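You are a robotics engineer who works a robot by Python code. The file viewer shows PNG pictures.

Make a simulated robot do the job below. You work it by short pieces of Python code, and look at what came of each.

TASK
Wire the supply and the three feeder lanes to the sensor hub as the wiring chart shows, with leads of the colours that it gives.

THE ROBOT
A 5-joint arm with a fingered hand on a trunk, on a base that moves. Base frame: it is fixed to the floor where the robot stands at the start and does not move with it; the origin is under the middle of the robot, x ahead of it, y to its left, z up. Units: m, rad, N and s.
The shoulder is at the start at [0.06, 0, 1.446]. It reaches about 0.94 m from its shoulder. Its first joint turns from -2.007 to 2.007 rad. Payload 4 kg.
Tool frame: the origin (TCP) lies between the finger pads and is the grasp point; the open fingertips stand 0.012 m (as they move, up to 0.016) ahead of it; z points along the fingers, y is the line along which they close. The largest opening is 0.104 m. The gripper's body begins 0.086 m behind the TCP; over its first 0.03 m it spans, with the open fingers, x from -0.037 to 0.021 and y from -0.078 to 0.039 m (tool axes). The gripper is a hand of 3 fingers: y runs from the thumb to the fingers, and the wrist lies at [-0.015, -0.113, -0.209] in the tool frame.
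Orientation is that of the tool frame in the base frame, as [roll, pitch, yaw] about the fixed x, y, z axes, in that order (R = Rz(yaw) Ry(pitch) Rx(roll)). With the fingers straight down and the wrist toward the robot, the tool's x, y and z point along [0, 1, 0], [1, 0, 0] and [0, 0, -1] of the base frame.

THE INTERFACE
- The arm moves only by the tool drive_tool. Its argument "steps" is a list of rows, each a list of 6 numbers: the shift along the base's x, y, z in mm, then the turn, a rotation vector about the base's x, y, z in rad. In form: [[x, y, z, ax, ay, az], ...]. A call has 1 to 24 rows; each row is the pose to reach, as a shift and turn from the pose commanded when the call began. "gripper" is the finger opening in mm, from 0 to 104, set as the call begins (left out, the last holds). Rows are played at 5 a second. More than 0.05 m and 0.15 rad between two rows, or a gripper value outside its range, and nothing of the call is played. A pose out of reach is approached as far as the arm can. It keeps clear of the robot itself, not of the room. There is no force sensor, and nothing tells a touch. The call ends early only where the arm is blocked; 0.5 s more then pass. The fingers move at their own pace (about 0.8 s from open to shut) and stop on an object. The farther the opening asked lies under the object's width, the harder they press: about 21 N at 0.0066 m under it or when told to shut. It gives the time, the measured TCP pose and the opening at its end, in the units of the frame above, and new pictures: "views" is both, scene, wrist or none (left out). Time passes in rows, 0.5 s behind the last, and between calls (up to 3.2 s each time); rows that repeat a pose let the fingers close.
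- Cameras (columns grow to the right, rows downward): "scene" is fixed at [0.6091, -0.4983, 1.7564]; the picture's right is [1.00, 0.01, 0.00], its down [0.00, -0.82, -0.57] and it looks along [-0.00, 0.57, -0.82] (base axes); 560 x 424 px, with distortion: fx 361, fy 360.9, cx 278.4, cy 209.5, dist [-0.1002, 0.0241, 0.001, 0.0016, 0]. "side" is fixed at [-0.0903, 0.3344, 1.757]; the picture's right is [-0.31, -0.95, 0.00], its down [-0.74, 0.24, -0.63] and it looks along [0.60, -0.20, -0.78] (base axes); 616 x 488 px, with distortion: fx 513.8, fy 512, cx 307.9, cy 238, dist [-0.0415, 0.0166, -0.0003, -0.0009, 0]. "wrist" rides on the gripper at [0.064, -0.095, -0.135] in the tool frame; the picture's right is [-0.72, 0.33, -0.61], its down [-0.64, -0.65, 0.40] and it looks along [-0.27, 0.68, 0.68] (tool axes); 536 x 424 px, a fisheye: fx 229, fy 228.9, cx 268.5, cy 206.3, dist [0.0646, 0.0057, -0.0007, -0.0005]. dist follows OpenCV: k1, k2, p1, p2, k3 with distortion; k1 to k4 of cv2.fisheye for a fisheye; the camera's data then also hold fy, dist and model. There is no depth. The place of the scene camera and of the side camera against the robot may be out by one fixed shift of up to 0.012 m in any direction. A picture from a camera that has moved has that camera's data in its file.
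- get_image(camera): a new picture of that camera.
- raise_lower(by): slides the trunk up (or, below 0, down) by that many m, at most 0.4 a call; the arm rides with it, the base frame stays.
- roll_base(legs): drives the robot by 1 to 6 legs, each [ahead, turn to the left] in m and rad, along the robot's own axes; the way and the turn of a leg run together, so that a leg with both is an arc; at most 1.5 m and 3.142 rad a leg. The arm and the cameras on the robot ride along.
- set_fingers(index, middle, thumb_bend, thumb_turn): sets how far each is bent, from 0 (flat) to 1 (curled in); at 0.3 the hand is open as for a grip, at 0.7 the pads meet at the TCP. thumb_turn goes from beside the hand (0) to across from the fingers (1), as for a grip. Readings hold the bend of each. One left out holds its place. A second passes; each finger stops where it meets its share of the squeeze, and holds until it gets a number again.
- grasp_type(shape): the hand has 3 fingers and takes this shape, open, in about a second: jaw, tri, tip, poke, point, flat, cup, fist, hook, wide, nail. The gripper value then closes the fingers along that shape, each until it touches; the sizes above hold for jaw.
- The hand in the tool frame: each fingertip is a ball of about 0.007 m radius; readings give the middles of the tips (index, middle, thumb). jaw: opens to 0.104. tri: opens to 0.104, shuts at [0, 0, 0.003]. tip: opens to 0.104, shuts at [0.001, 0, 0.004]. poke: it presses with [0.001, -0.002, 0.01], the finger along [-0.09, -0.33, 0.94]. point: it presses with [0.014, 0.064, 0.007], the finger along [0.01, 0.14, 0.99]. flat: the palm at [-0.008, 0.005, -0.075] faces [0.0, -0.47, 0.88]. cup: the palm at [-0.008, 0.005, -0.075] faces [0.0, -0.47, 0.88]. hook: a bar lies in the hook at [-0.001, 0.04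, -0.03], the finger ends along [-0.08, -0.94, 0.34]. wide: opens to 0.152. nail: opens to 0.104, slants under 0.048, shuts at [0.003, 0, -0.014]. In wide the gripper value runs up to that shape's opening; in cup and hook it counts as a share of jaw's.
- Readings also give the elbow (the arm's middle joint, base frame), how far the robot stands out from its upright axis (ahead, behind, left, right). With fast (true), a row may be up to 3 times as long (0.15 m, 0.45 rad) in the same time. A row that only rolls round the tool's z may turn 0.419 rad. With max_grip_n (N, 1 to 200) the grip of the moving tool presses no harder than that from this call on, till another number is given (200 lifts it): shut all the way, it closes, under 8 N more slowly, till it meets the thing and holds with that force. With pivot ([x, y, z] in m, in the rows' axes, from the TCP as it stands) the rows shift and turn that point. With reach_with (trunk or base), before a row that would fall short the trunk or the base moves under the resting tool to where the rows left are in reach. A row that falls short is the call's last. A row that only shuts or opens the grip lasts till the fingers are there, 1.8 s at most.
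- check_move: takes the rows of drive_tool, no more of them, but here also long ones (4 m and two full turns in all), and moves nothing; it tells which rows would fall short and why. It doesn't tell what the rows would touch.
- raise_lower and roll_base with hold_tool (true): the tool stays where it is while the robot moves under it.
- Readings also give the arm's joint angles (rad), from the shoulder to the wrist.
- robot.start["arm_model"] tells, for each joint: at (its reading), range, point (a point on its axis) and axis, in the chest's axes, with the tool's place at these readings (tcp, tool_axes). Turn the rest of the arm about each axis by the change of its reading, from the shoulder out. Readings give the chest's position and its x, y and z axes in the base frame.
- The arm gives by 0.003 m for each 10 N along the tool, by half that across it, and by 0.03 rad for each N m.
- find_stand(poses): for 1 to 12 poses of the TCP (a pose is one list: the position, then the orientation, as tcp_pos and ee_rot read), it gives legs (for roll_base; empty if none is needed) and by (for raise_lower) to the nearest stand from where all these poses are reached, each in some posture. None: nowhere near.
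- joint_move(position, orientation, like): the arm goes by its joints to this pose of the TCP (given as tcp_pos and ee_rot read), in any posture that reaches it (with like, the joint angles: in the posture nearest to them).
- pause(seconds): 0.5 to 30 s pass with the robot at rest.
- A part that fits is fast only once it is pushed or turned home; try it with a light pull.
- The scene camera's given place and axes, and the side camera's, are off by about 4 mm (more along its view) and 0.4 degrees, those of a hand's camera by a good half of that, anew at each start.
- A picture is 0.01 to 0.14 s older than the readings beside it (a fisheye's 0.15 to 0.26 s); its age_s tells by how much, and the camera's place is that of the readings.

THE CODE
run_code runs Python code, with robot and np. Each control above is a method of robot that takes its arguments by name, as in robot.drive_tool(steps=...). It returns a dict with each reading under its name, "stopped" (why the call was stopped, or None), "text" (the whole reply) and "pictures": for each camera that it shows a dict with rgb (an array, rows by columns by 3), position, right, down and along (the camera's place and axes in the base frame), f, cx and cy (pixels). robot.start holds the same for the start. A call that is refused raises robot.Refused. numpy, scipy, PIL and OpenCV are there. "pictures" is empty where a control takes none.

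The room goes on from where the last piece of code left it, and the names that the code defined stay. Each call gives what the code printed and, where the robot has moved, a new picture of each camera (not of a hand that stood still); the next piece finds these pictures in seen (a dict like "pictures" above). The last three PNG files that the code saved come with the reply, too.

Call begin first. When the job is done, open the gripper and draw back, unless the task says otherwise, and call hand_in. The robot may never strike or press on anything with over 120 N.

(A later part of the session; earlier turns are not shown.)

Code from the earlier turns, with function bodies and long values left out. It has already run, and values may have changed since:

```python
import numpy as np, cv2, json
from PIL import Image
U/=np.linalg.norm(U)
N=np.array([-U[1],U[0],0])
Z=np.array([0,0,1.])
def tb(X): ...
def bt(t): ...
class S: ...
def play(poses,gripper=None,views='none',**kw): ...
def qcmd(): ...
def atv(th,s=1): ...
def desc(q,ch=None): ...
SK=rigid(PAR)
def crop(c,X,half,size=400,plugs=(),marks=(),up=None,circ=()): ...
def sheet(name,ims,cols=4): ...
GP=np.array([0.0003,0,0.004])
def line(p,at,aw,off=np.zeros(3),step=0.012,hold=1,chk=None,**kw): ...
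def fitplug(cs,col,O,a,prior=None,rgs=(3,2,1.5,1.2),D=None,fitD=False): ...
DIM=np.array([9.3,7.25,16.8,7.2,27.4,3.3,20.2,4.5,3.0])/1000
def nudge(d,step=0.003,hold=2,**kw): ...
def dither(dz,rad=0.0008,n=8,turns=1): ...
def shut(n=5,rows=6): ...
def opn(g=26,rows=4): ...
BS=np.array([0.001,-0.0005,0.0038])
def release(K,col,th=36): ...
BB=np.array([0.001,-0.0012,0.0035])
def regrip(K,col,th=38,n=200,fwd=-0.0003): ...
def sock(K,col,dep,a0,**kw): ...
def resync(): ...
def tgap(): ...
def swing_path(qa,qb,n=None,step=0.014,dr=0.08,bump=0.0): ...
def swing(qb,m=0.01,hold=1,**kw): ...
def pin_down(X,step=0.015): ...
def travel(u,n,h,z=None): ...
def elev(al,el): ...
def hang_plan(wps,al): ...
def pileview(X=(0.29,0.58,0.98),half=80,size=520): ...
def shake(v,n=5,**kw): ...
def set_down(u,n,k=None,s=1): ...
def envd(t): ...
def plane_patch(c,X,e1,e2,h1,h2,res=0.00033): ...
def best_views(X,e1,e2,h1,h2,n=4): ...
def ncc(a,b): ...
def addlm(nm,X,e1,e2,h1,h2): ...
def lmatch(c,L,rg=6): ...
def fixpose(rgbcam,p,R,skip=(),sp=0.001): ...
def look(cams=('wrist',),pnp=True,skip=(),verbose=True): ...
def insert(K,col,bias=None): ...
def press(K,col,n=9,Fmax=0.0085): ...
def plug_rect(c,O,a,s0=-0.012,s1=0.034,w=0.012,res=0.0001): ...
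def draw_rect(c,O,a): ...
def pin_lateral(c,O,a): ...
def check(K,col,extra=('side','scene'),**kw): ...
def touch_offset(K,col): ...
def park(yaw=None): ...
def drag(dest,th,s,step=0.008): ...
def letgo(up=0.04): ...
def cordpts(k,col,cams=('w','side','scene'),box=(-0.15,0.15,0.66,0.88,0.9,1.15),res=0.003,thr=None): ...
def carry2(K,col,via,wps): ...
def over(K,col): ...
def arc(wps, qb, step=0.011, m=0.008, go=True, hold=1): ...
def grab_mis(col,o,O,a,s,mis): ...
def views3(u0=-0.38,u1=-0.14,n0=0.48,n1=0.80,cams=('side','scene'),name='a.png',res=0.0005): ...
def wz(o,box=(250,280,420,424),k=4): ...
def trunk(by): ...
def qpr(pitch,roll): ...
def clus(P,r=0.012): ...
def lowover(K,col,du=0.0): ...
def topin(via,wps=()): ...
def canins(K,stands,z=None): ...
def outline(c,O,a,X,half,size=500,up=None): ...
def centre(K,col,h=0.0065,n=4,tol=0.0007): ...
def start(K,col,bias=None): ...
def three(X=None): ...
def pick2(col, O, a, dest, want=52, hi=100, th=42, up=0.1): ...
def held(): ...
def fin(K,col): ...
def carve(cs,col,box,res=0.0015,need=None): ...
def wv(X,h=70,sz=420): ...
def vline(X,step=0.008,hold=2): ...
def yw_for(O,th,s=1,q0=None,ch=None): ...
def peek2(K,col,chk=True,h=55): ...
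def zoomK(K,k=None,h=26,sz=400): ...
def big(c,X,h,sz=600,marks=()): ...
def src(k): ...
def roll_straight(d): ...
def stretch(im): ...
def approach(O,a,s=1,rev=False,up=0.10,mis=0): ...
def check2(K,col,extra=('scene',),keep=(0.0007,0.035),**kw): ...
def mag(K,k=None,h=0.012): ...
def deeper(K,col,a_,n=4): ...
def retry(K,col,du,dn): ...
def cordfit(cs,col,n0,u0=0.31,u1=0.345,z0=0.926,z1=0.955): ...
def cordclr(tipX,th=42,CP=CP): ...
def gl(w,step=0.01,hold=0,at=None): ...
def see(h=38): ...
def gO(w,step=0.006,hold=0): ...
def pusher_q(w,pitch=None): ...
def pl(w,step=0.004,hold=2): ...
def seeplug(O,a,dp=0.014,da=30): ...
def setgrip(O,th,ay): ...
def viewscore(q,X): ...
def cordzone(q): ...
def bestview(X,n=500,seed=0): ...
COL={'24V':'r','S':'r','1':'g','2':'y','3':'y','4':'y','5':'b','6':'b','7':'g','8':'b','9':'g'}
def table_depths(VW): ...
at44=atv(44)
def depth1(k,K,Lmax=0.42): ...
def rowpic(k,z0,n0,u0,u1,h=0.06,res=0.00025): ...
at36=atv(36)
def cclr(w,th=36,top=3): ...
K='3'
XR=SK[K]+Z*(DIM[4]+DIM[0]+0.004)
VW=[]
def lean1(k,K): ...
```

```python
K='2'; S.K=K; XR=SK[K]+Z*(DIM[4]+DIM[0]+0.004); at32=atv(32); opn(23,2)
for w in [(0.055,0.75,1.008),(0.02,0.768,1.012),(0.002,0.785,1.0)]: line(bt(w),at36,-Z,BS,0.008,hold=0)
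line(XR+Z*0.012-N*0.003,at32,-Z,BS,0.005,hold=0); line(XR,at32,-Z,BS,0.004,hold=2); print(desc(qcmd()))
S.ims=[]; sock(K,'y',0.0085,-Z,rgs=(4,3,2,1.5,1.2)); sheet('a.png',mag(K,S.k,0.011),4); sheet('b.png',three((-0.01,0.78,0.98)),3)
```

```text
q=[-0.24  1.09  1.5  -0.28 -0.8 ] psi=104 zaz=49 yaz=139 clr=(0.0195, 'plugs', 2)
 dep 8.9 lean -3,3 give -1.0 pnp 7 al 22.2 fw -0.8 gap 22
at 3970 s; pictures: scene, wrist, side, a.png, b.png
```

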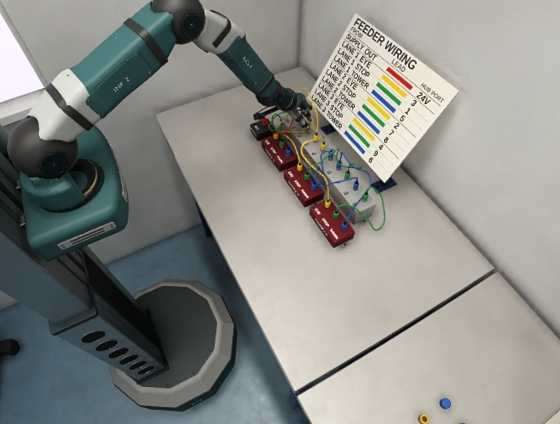

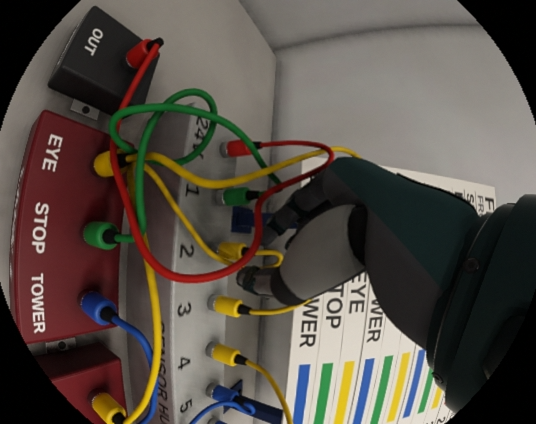

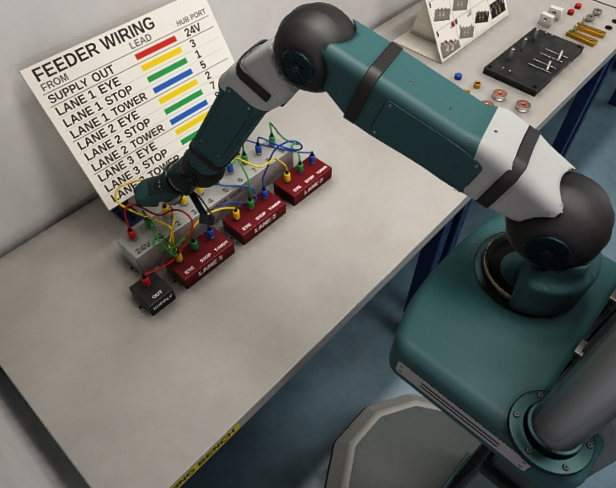

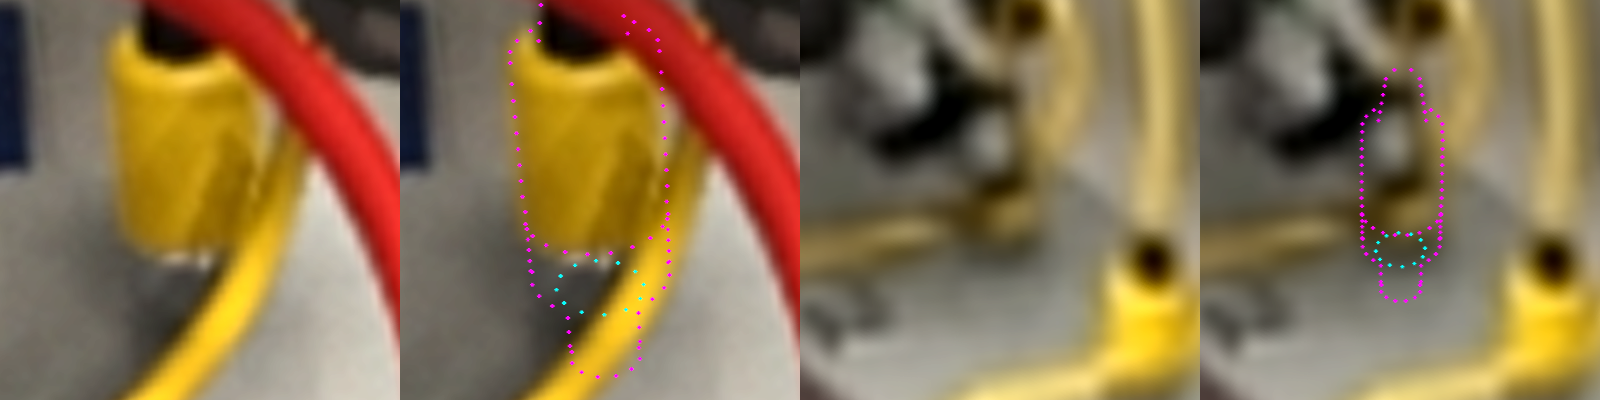

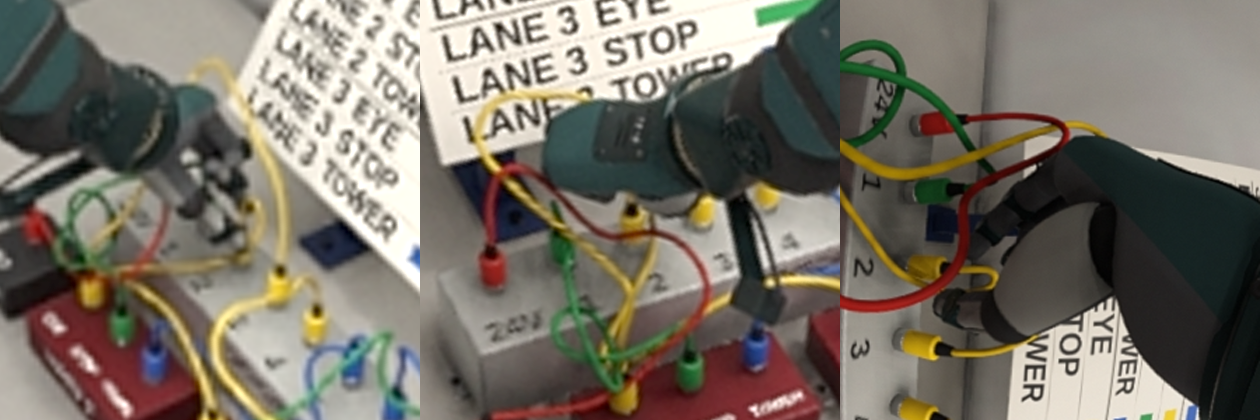

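```python
def togrip(K,col,th=32,fwd=-0.0012,up=0.003):
    at=atv(th); perp=np.array([-at[2],0,at[0]]); O_=SK[K]+Z*(DIM[4]-S.dep)+(S.plug[0]-SK[K])*[1,1,0]*0.5
    line(O_+Z*up-S.e,at,-Z,BB+perp*fwd,0.004,hold=2); return sock(K,col,S.dep,S.plug[1])
togrip(K,'y'); sheet('a.png',[stretch(crop(S.k['w'],SK[K]+Z*0.02,45,520,P,up=Z)) for P in ([],[S.plug])]+[stretch(crop(S.k['scene'],SK[K]+Z*0.02,16,520,up=Z))],3)
```

```text
dep 9.5 lean -3,12 give -0.4 pnp 5 al 4.9 fw 0.6 gap 23
at 3972 s; pictures: scene, wrist, side, a.png
```

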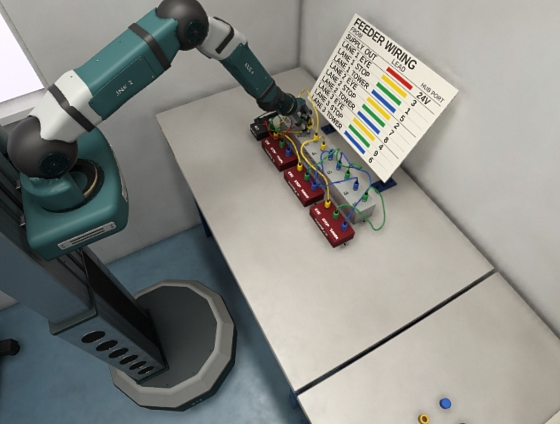

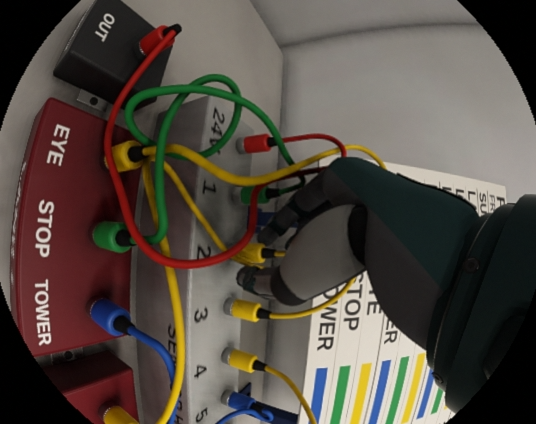

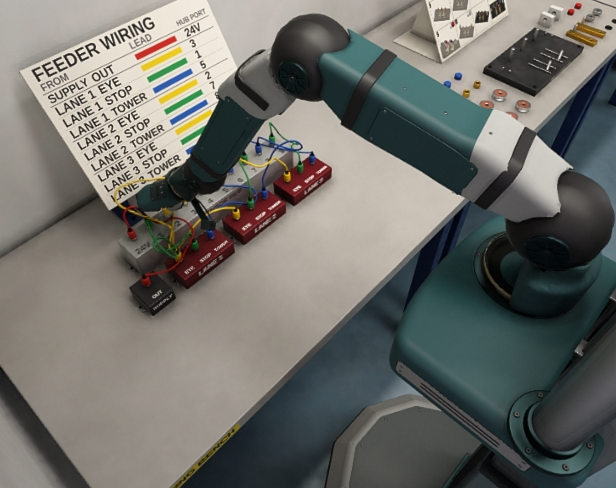

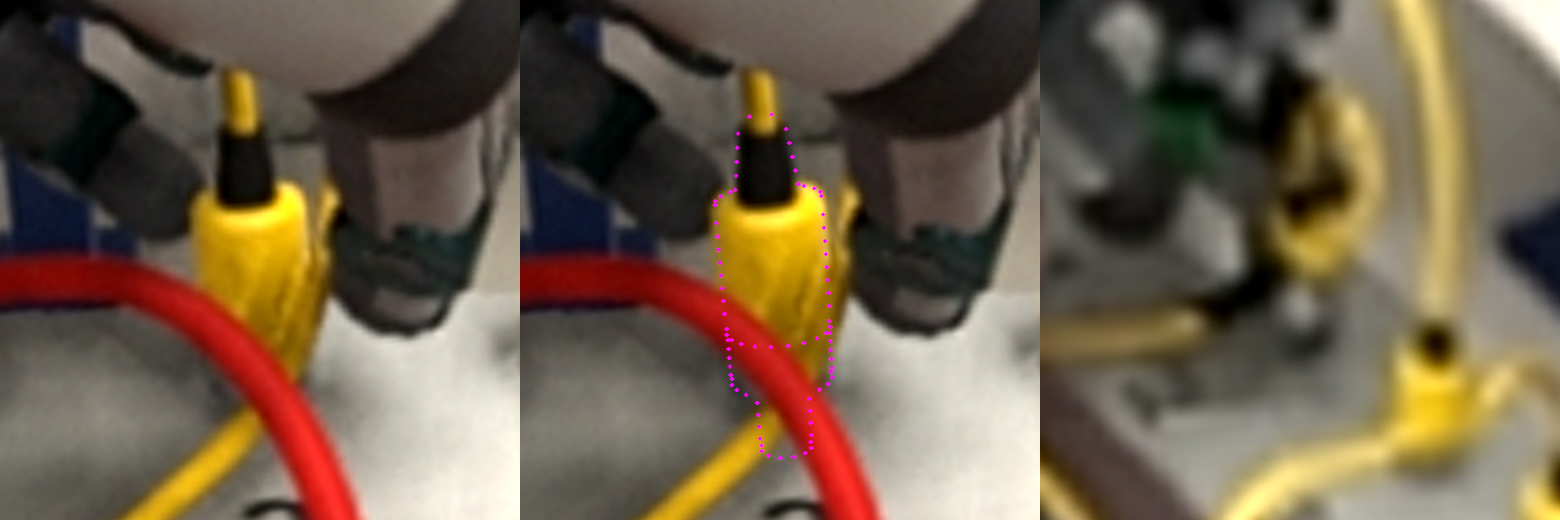

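```python
def blindgrip(K,th=32,fwd=-0.0009,up=0.002,dep=0.009):
    at=atv(th); perp=np.array([-at[2],0,at[0]]); O_=SK[K]+Z*(DIM[4]-dep)
    for i in range(2):
        line(O_+Z*up-S.e,at,-Z,BB+perp*fwd,0.004,hold=2); k=look(('wrist','side','scene'),verbose=False); S.e=k['p']-S.pc; S.k=k
        print(' e',np.round(tb(S.e)*1000,1),k['nob'],'off',np.round(tb(k['p']+k['R']@(BB+perp*fwd)-O_)*1000,1))
S.dep=0.0085; blindgrip(K); S.e0=S.e.copy(); shut(200,5); S.loaded=True
k=look(('wrist','side','scene'),verbose=False); ims=[stretch(crop(k['w'],SK[K]+Z*0.02,45,400,up=Z))]; print(tgap(),S.r['fingertips'])
for i in range(3):
    dither(0.002,0.0006); k=look(('wrist','side','scene'),verbose=False); e=k['p']-S.pc; print('give %.1f'%((e-S.e0)[2]*1000),np.round(tb(e)*1000,1),tgap(),S.r['finger_gap']); ims.append(stretch(crop(k['w'],SK[K]+Z*0.02,45,400,up=Z)))
    if (e-S.e0)[2]>0.0042 or tgap()<0.002: break
S.e=e; sheet('a.png',ims,4)
```

```text
e [-0.3  0.4  0.6] 5 off [-0.3  0.3  3. ]
 e [-0.2  0.2  0.3] 5 off [ 0.1 -0.2  1.7]
shut gap 0.0063
-0.008900000000000002 [[0.0023, 0.0045, 0.0025], [-0.0076, -0.0026, -0.0579], [-0.0079, -0.0011, -0.0014]]
give 3.1 [-0.3  4.7  3.4] -0.0086 0.0061
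at 3981 s; pictures: scene, wrist, side, a.png
```

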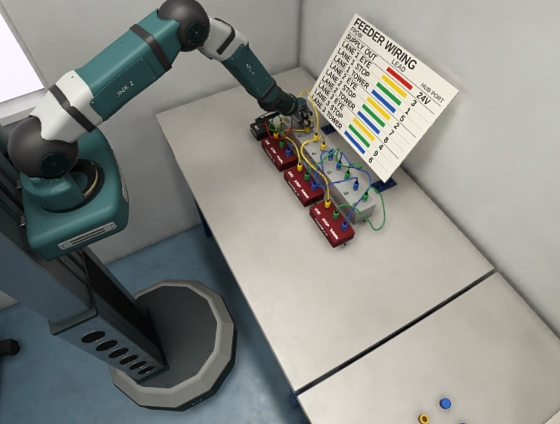

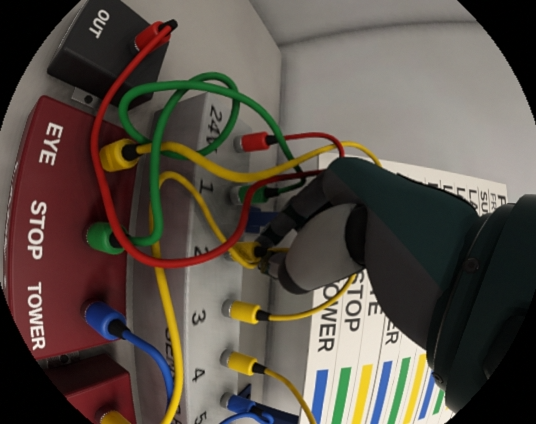

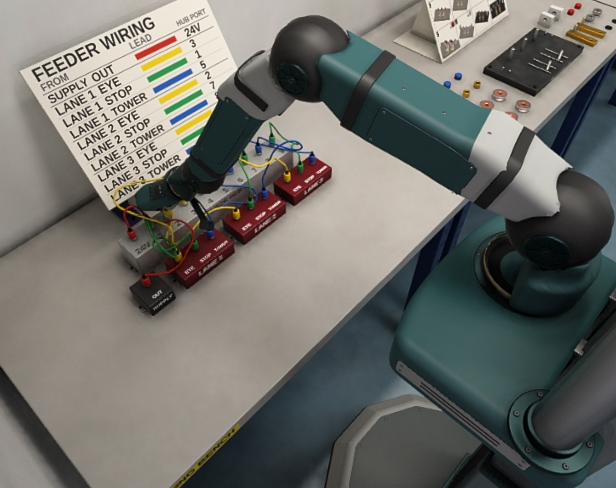

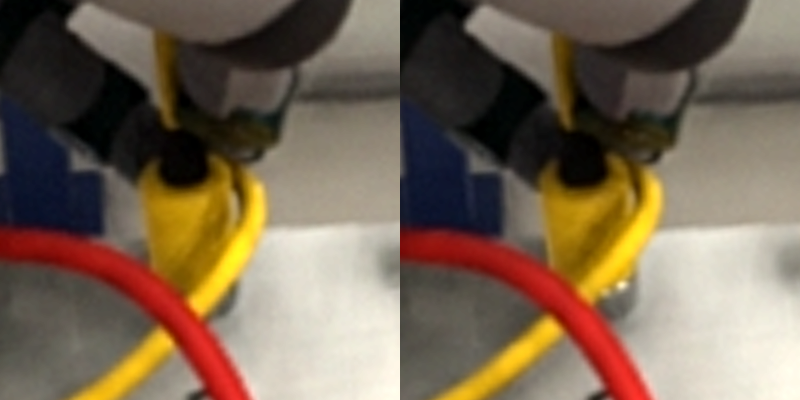

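```python
S.loaded=False; play([(S.pc+Z*0.002,S.Rc)]*5,gripper=26); 
k=look(('wrist','side','scene')); S.e=k['p']-S.pc; ims=[stretch(crop(k['w'],SK[K]+Z*0.02,45,460,up=Z))]
line(XR+Z*0.004,at32,-Z,BS,0.005,hold=2); k=look(('wrist','side','scene')); ims+=[stretch(crop(k['w'],SK[K]+Z*0.02,45,460,up=Z)),stretch(crop(k['side'],SK[K]+Z*0.02,24,460,up=Z))]; sheet('a.png',ims,3); print(S.r['fingertips'])
```

```text
pnp 5 bad [] true-cmd [-0.1 -0.  -0. ]
pnp 6 bad [] true-cmd [ 0.3  0.4 -0.1]
[[0.0004, 0.0203, 0.004], [-0.0087, -0.0044, -0.0461], [0.0002, -0.0212, 0.0028]]
at 3985 s; pictures: scene, wrist, side, a.png
```

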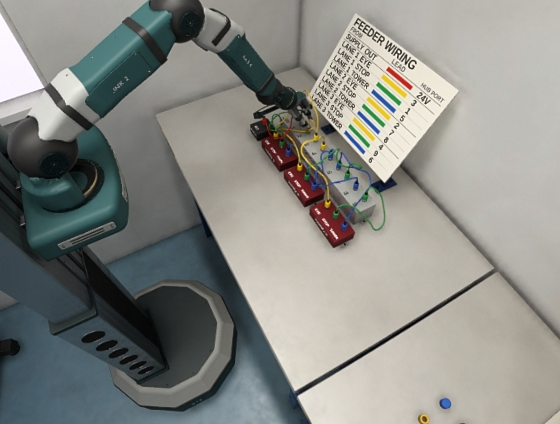

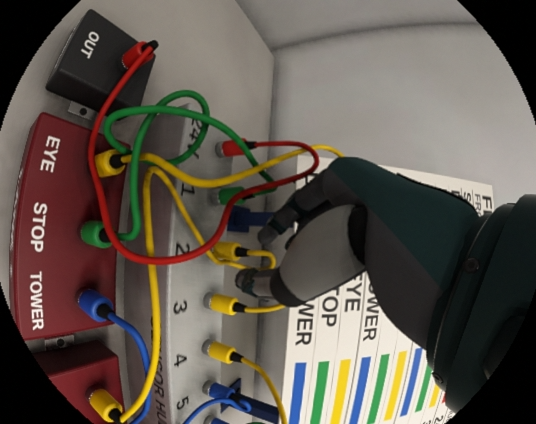

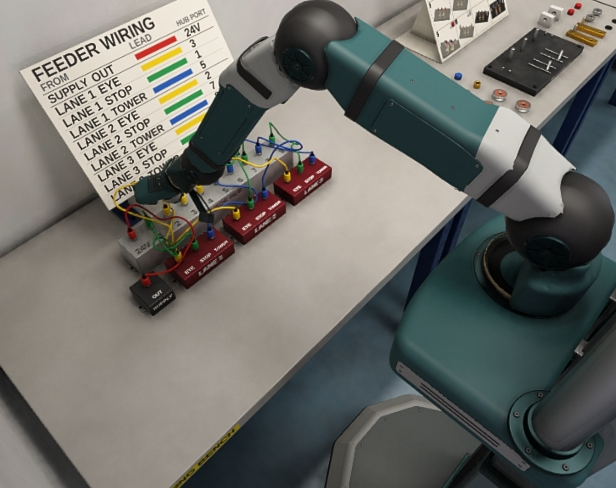

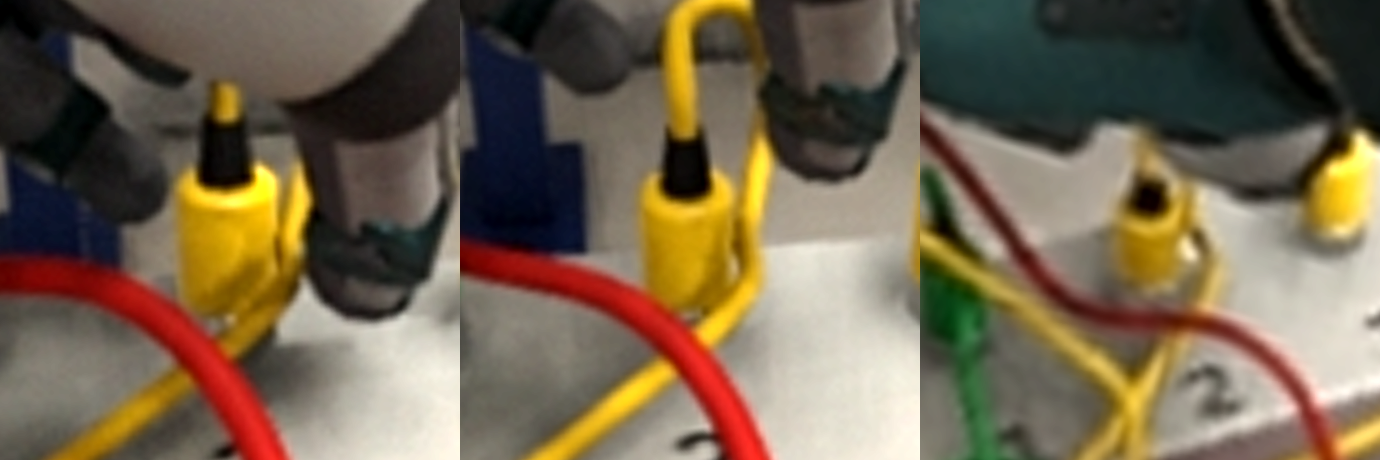

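```python
for w in [(0.003,0.787,0.995),(0.02,0.768,1.012),(0.055,0.75,1.008)]: line(bt(w),at36,-Z,BS,0.007,hold=0)
S.K=None; VW=[]
for w in [(0.07,0.745,0.99),(0.10,0.73,0.985)]:
    line(bt(w),at44,-Z,GP,0.008,hold=3); VW.append(look(('wrist','side','scene'),verbose=False))
for k in VW: print([lean1(k,K_) for K_ in ('24V','1','2','3','4')])
Image.fromarray(np.vstack([rowpic(k,0.9265,0.798,-0.12,0.12,h=0.075,res=0.00016) for k in VW])).save('a.png')
sheet('b.png',[stretch(crop(k[c],SK['2']+Z*0.025-U*0.02,h,520,up=Z)) for c,h in (('side',42),('scene',26))],2)
```

```text
['24V: 10.2/+0°', '1: 7.9/-3°', '2: 8.3/-2°', '3: 9.1/+0°', '4: 9.5/+0°']
['24V: 9.6/-1°', '1: 7.9/-3°', '2: 8.3/-3°', '3: 9.2/+1°', '4: 9.4/+0°']
at 3994 s; pictures: scene, wrist, side, a.png, b.png
```

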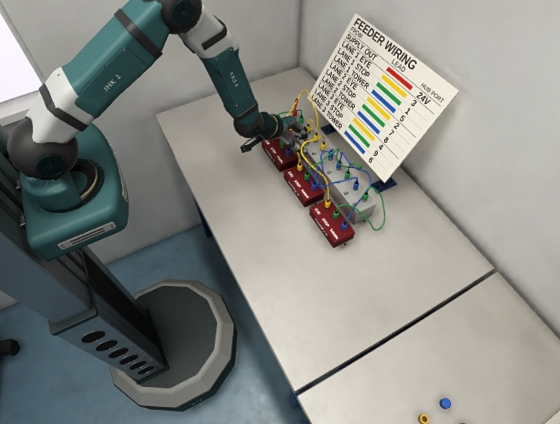

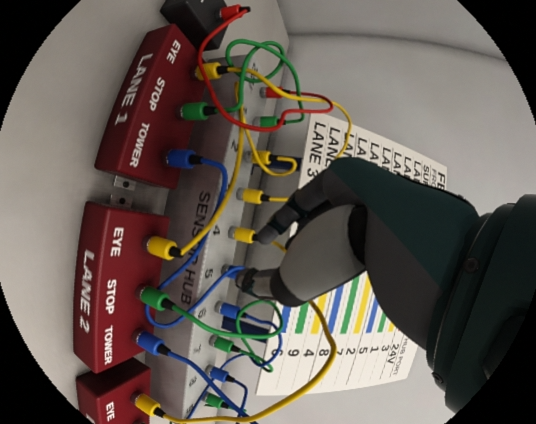

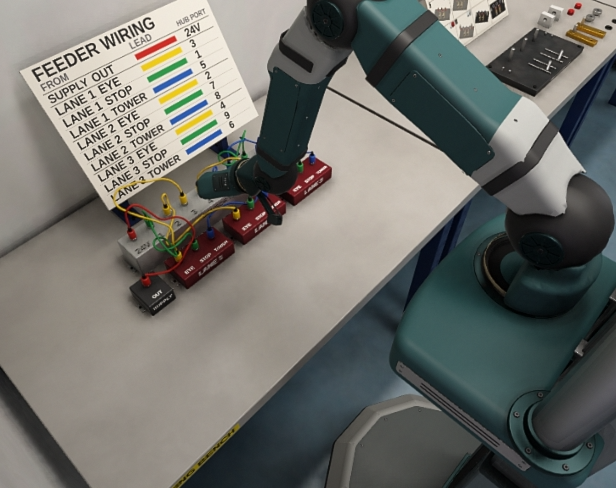

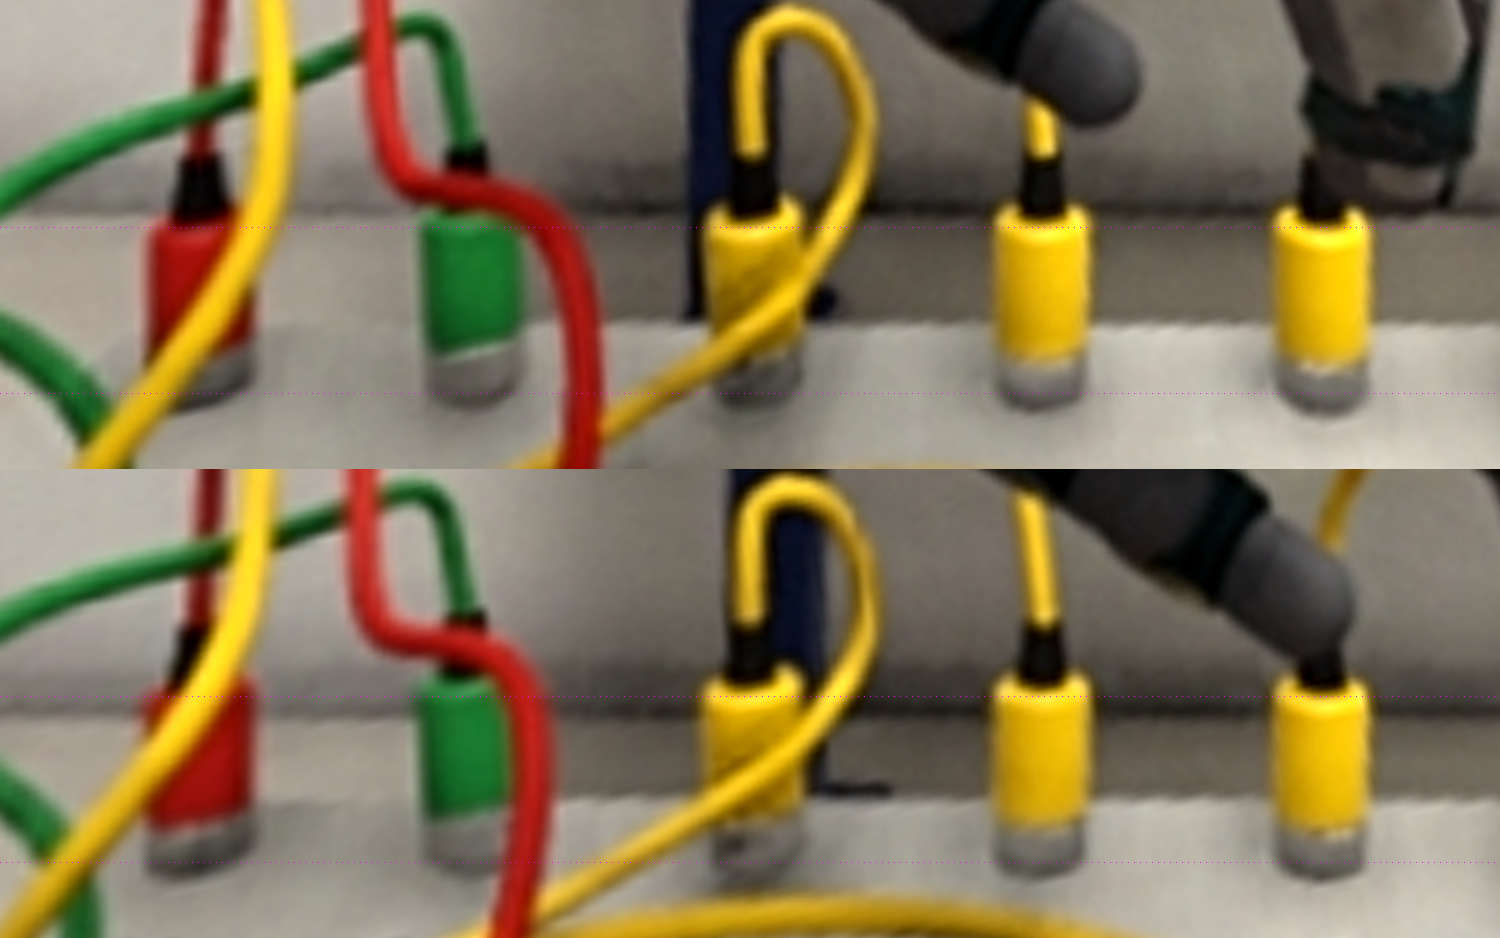

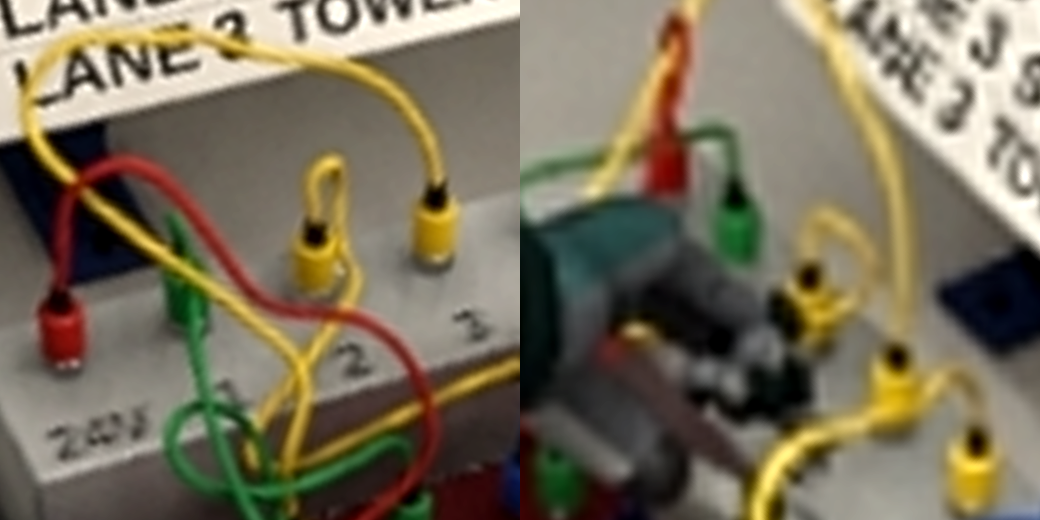

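```python
line(bt([0.14,0.735,0.985]),at44,-Z,GP,0.008,hold=3); VW.append(look(('wrist','side','scene'),verbose=False))
def multifit(VW,K,cams=('side','scene')):
    cs=[]
    for k in VW:
        c=dict(k['w']); c['zmin']=SK[K][2]+0.0012; c['occ']=[]; cs.append(c)
    for cn in cams:
        c=dict(VW[-1][cn]); c['zmin']=SK[K][2]+0.0012; c['occ']=[]; cs.append(c)
    def pr(O_,a_):
        X=O_+a_*(SK[K][2]-O_[2])/a_[2]; return (X-SK[K])[:2]/0.0003
    O_,a_=fitplug(cs,COL[K],SK[K]+Z*(DIM[4]-0.009),-Z,pr,rgs=(3,2.5,2,1.5,1.2))
    print(K,'dep %.1f'%((DIM[4]-(SK[K][2]-O_[2])/a_[2])*1000),'lean',np.round(np.degrees(-tb(a_)[:2]),1),'O off',np.round(tb(O_-SK[K])*1000,1),S.fit); return O_,a_
PL={K_:multifit(VW,K_) for K_ in ('24V','1','2','3','4')}
k=VW[-1]; sheet('a.png',[stretch(crop(c,SK[K_]+Z*0.018,h,400,[PL[K_]],up=Z)) for K_ in ('2','1') for c,h in ((VW[0]['w'],28),(k['w'],26),(k['side'],16),(k['scene'],10))],4)
```

```text
24V dep 9.7 lean [-0.2  0.2] O off [-0.   0.  17.7] {'rms': 0.24, 'n': [54, 53, 60, 59, 56], 'sd': array([0.08, 0.12, 0.1 ])}
1 dep 8.2 lean [-3.6  1.4] O off [-1.6  0.3 19.2] {'rms': 0.26, 'n': [60, 46, 40, 62, 54], 'sd': array([0.11, 0.13, 0.11])}
2 dep 8.0 lean [-1.3 -2.7] O off [-0.6 -0.9 19.3] {'rms': 0.32, 'n': [60, 59, 62, 61, 50], 'sd': array([0.12, 0.12, 0.11])}
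3 dep 9.4 lean [0.3 0.5] O off [ 0.3  0.7 18. ] {'rms': 0.28, 'n': [58, 60, 59, 59, 52], 'sd': array([0.13, 0.1 , 0.11])}
4 dep 9.5 lean [ 0.1 -1.4] O off [ 0.1 -0.1 17.8] {'rms': 0.26, 'n': [56, 55, 59, 58, 58], 'sd': array([0.14, 0.07, 0.1 ])}
at 3997 s; pictures: scene, wrist, side, a.png
```

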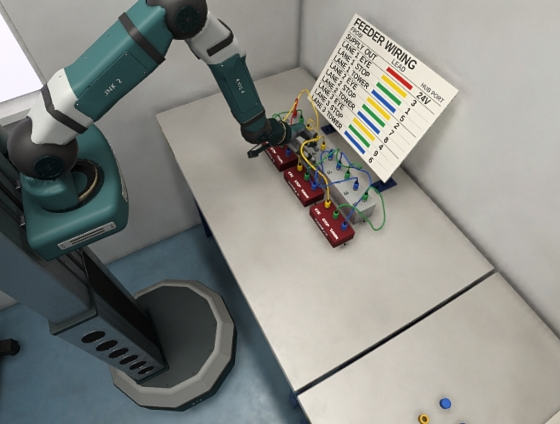

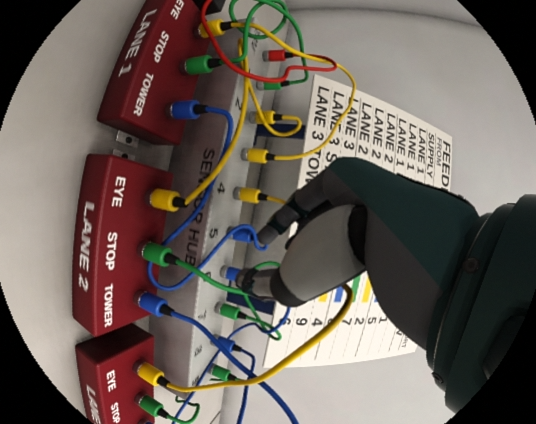

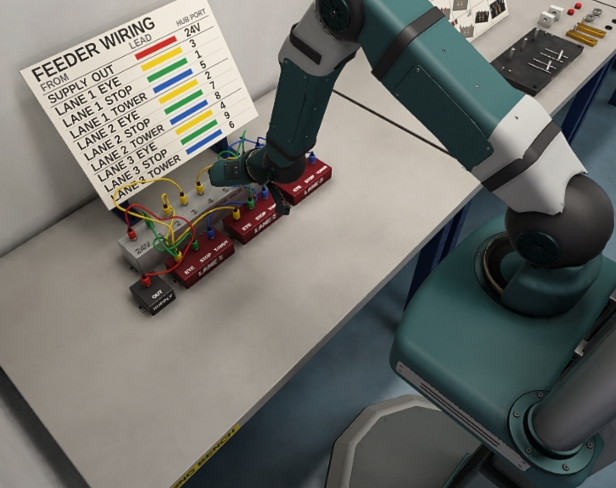

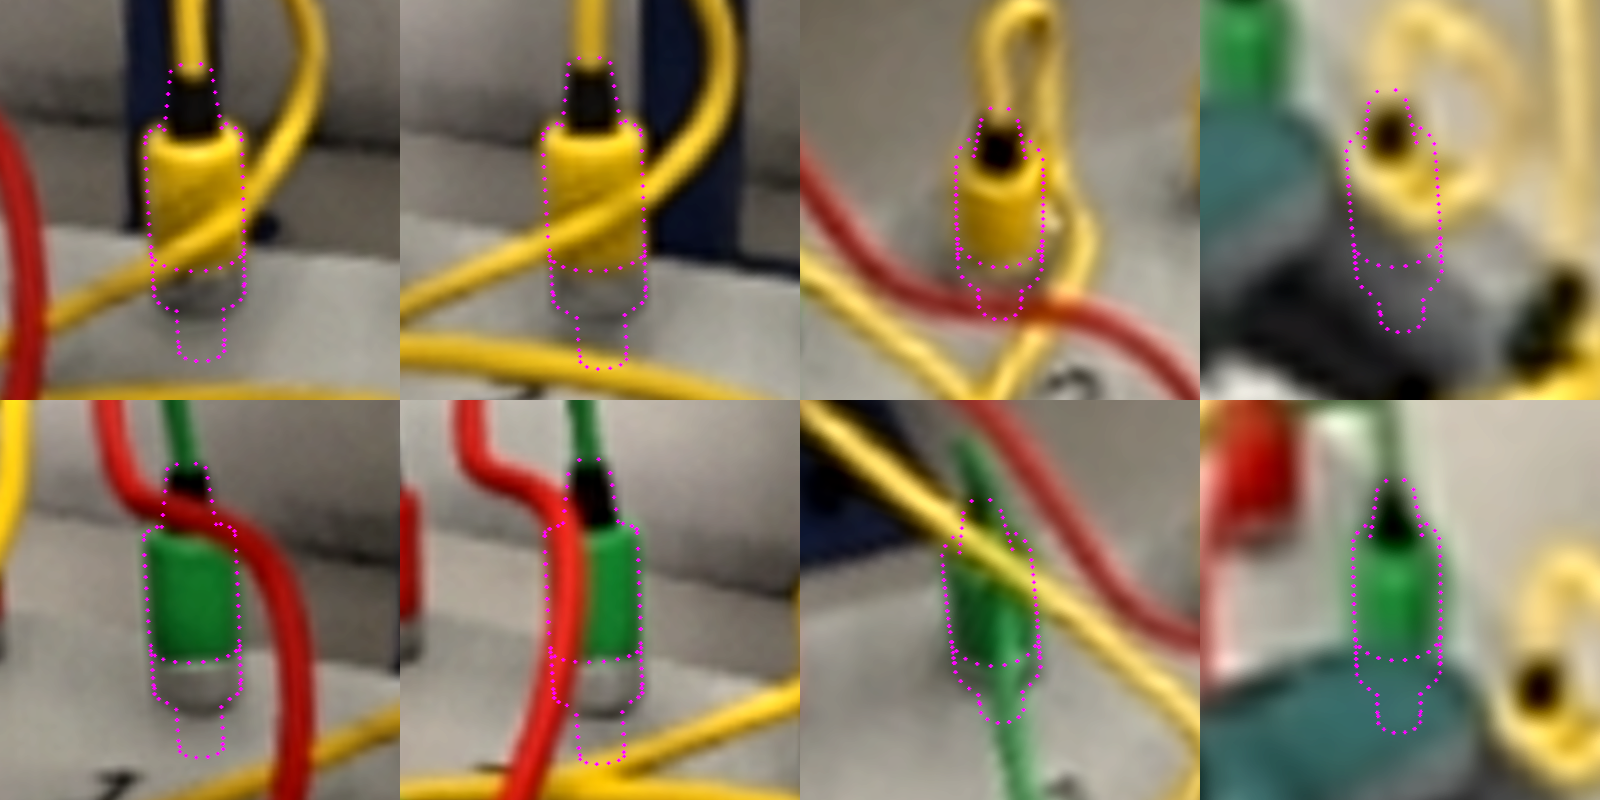

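```python
K='2'; S.K=K; at38=atv(38); perp38=np.array([-at38[2],0,at38[0]]); O2_,a2_=PL[K]; S.plug=PL[K]; S.dep=0.008
for w in [(0.10,0.73,0.99),(0.055,0.75,1.008),(0.02,0.768,1.012),(0.001,0.785,1.0)]: line(bt(w),at38,-Z,BS,0.008,hold=0)
opn(16,1); PT=BB+perp38*(-0.0003)
line(O2_+Z*0.03-N*0.006-U*0.004,at38,-Z,PT,0.005,hold=0); line(O2_+Z*0.019,at38,-Z,PT,0.004,hold=3)
k=look(('wrist','side','scene')); S.e=k['p']-S.pc; print(S.r['finger_gap'],S.r['fingertips'])
line(O2_+Z*0.015-S.e*[1,1,0],at38,-Z,PT,0.003,hold=3); k=look(('wrist','side','scene')); S.e=k['p']-S.pc; print('off',np.round(tb(k['p']+k['R']@PT-O2_)*1000,1))
mid=k['p']+k['R']@PT
sheet('a.png',[stretch(crop(k['w'],SK[K]+Z*0.025,42,520,P,up=Z,circ=c)) for P,c in (([],[]),([S.plug],[(mid,0.001)]))]+[stretch(crop(k['scene'],SK[K]+Z*0.025,14,520,[S.plug],up=Z,circ=[(mid,0.001)]))],3)
```

```text
pnp 5 bad [] true-cmd [-0.   0.3 -0.2]
0.0158 [[-0.0004, 0.0146, 0.0039], [-0.0087, -0.0044, -0.0461], [-0.0001, -0.0155, 0.003]]
pnp 6 bad [] true-cmd [-0.4 -0.1 -0.6]
off [-0.4 -0.3 14.4]
at 4009 s; pictures: scene, wrist, side, a.png
```

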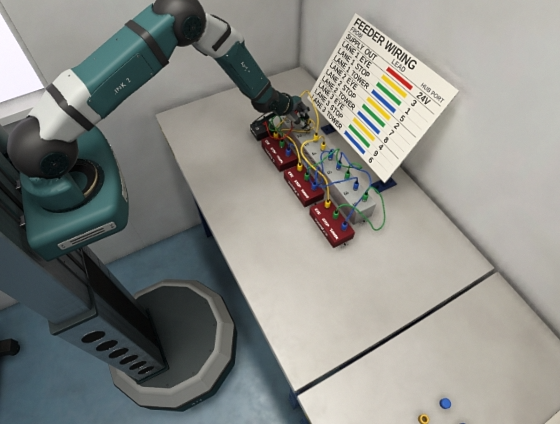

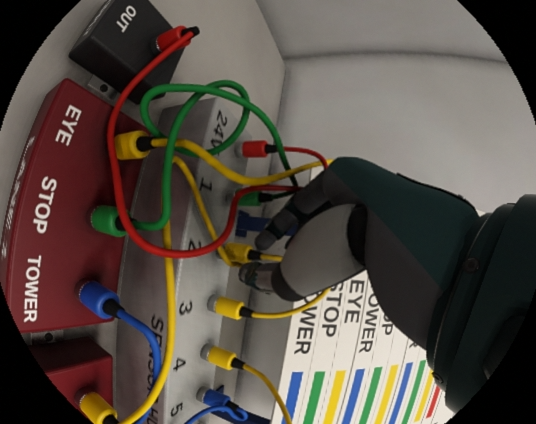

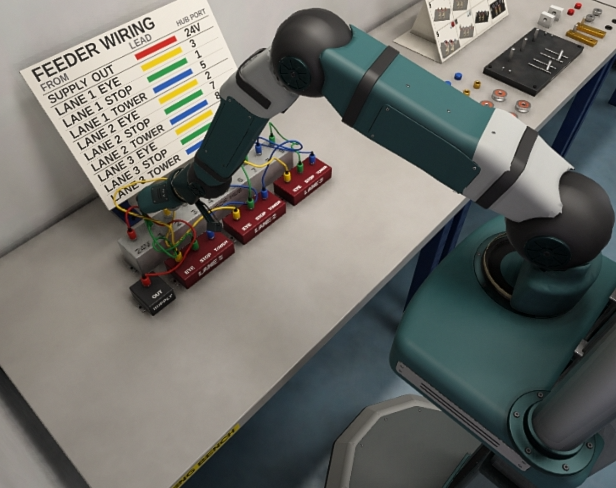

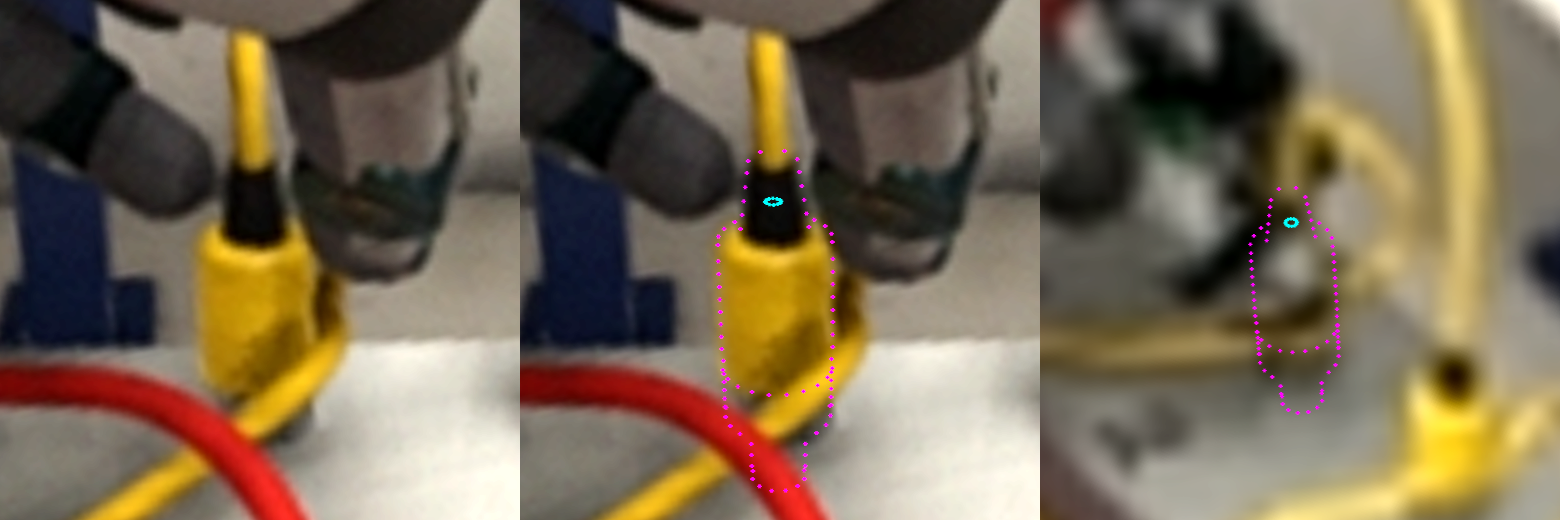

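```python
def pv(k,h=42): return stretch(crop(k['w'],SK[S.K]+Z*0.02,h,400,up=Z,circ=[(k['p']+k['R']@PT,0.0008)]))
nudge(-Z*0.0115+U*0.0003+N*0.0002,step=0.003,hold=3); k=look(('wrist','side','scene')); S.e=k['p']-S.pc; print('off',np.round(tb(k['p']+k['R']@PT-O2_)*1000,1)); ims=[pv(k),stretch(crop(k['scene'],SK[K]+Z*0.02,14,400,[S.plug],up=Z))]
S.e0=S.e.copy(); shut(8,4); print(tgap(),S.r['fingertips']); k=look(('wrist','side','scene')); ims+=[pv(k),stretch(crop(k['scene'],SK[K]+Z*0.02,14,400,[S.plug],up=Z))]; sheet('a.png',ims,4)
```

```text
pnp 6 bad [] true-cmd [-1.3  0.2 -0.9]
off [-1.   0.1  2.6]
shut gap 0.0054
0.009699999999999999 [[0.0005, 0.0097, 0.0047], [-0.0086, -0.003, -0.0559], [-0.0002, -0.0145, 0.0029]]
pnp 6 bad [] true-cmd [-1.   0.5 -0.7]
at 4014 s; pictures: scene, wrist, side, a.png
```

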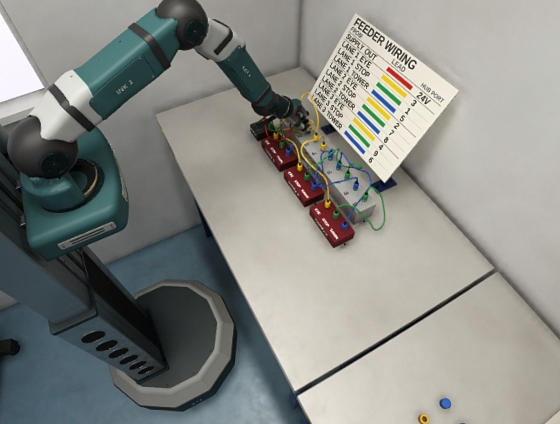

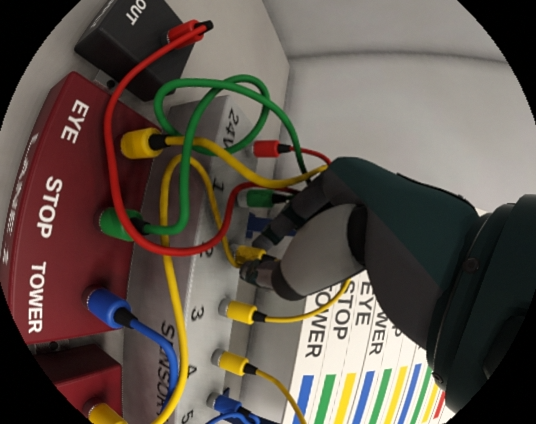

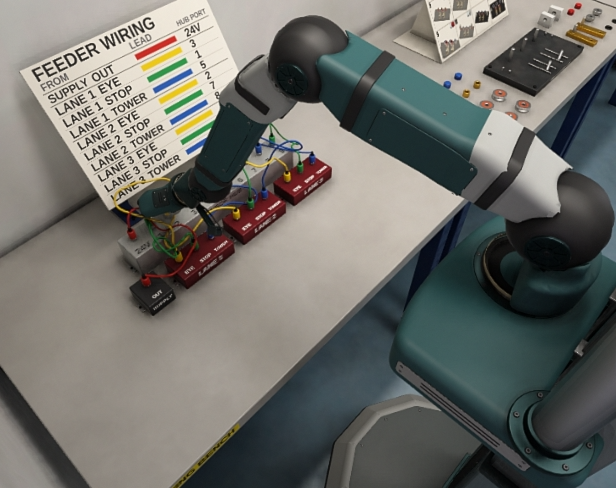

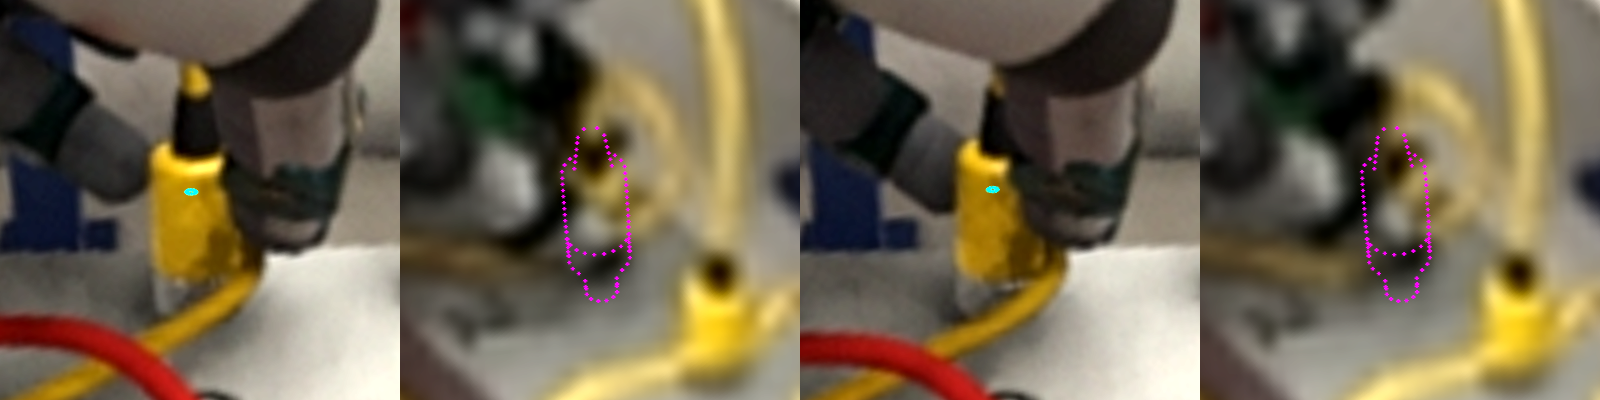

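```python
nudge(U*0.0008+N*0.0003,hold=1); shut(16,4); print(tgap(),S.r['fingertips']); S.loaded=True; ims=[]; S.ims=[]
assert tgap()>0.003
for i in range(4):
    dither(0.0017,0.0006); a_,al,fw=sock(K,'y',0.009,-Z,rgs=(2.5,2,1.5,1.2),cams=()); e=S.e; print('   F %.1f'%((e-S.e0)[2]*1000),np.round(tb(e)*1000,1),'tgap %.1f'%(tgap()*1000)); ims.append(pv(S.k))
    if (e-S.e0)[2]>0.0042 or tgap()<0.003: break
sheet('a.png',ims,4)
```

```text
shut gap 0.0038
0.008100000000000001 [[0.003, 0.0101, 0.005], [-0.0098, -0.0023, -0.059], [0.001, -0.0125, 0.0026]]
 dep 8.8 lean 2,0 give 1.5 pnp 5 al 3.4 fw 0.4 gap 4
   F 2.4 [-0.9  0.8  1.5] tgap 8.2
 dep 8.9 lean 1,-1 give 2.6 pnp 6 al 2.9 fw 0.2 gap 3
   F 3.5 [-1.2  0.7  2.6] tgap 8.2
 dep 9.5 lean 0,-0 give 3.0 pnp 5 al 2.8 fw -0.6 gap 3
   F 3.9 [-1.8  1.1  3. ] tgap 8.6
 dep 9.5 lean 0,-3 give 4.3 pnp 4 al 2.4 fw -1.1 gap 3
   F 5.2 [-1.8  1.   4.3] tgap 8.6
at 4026 s; pictures: scene, wrist, side, a.png
```

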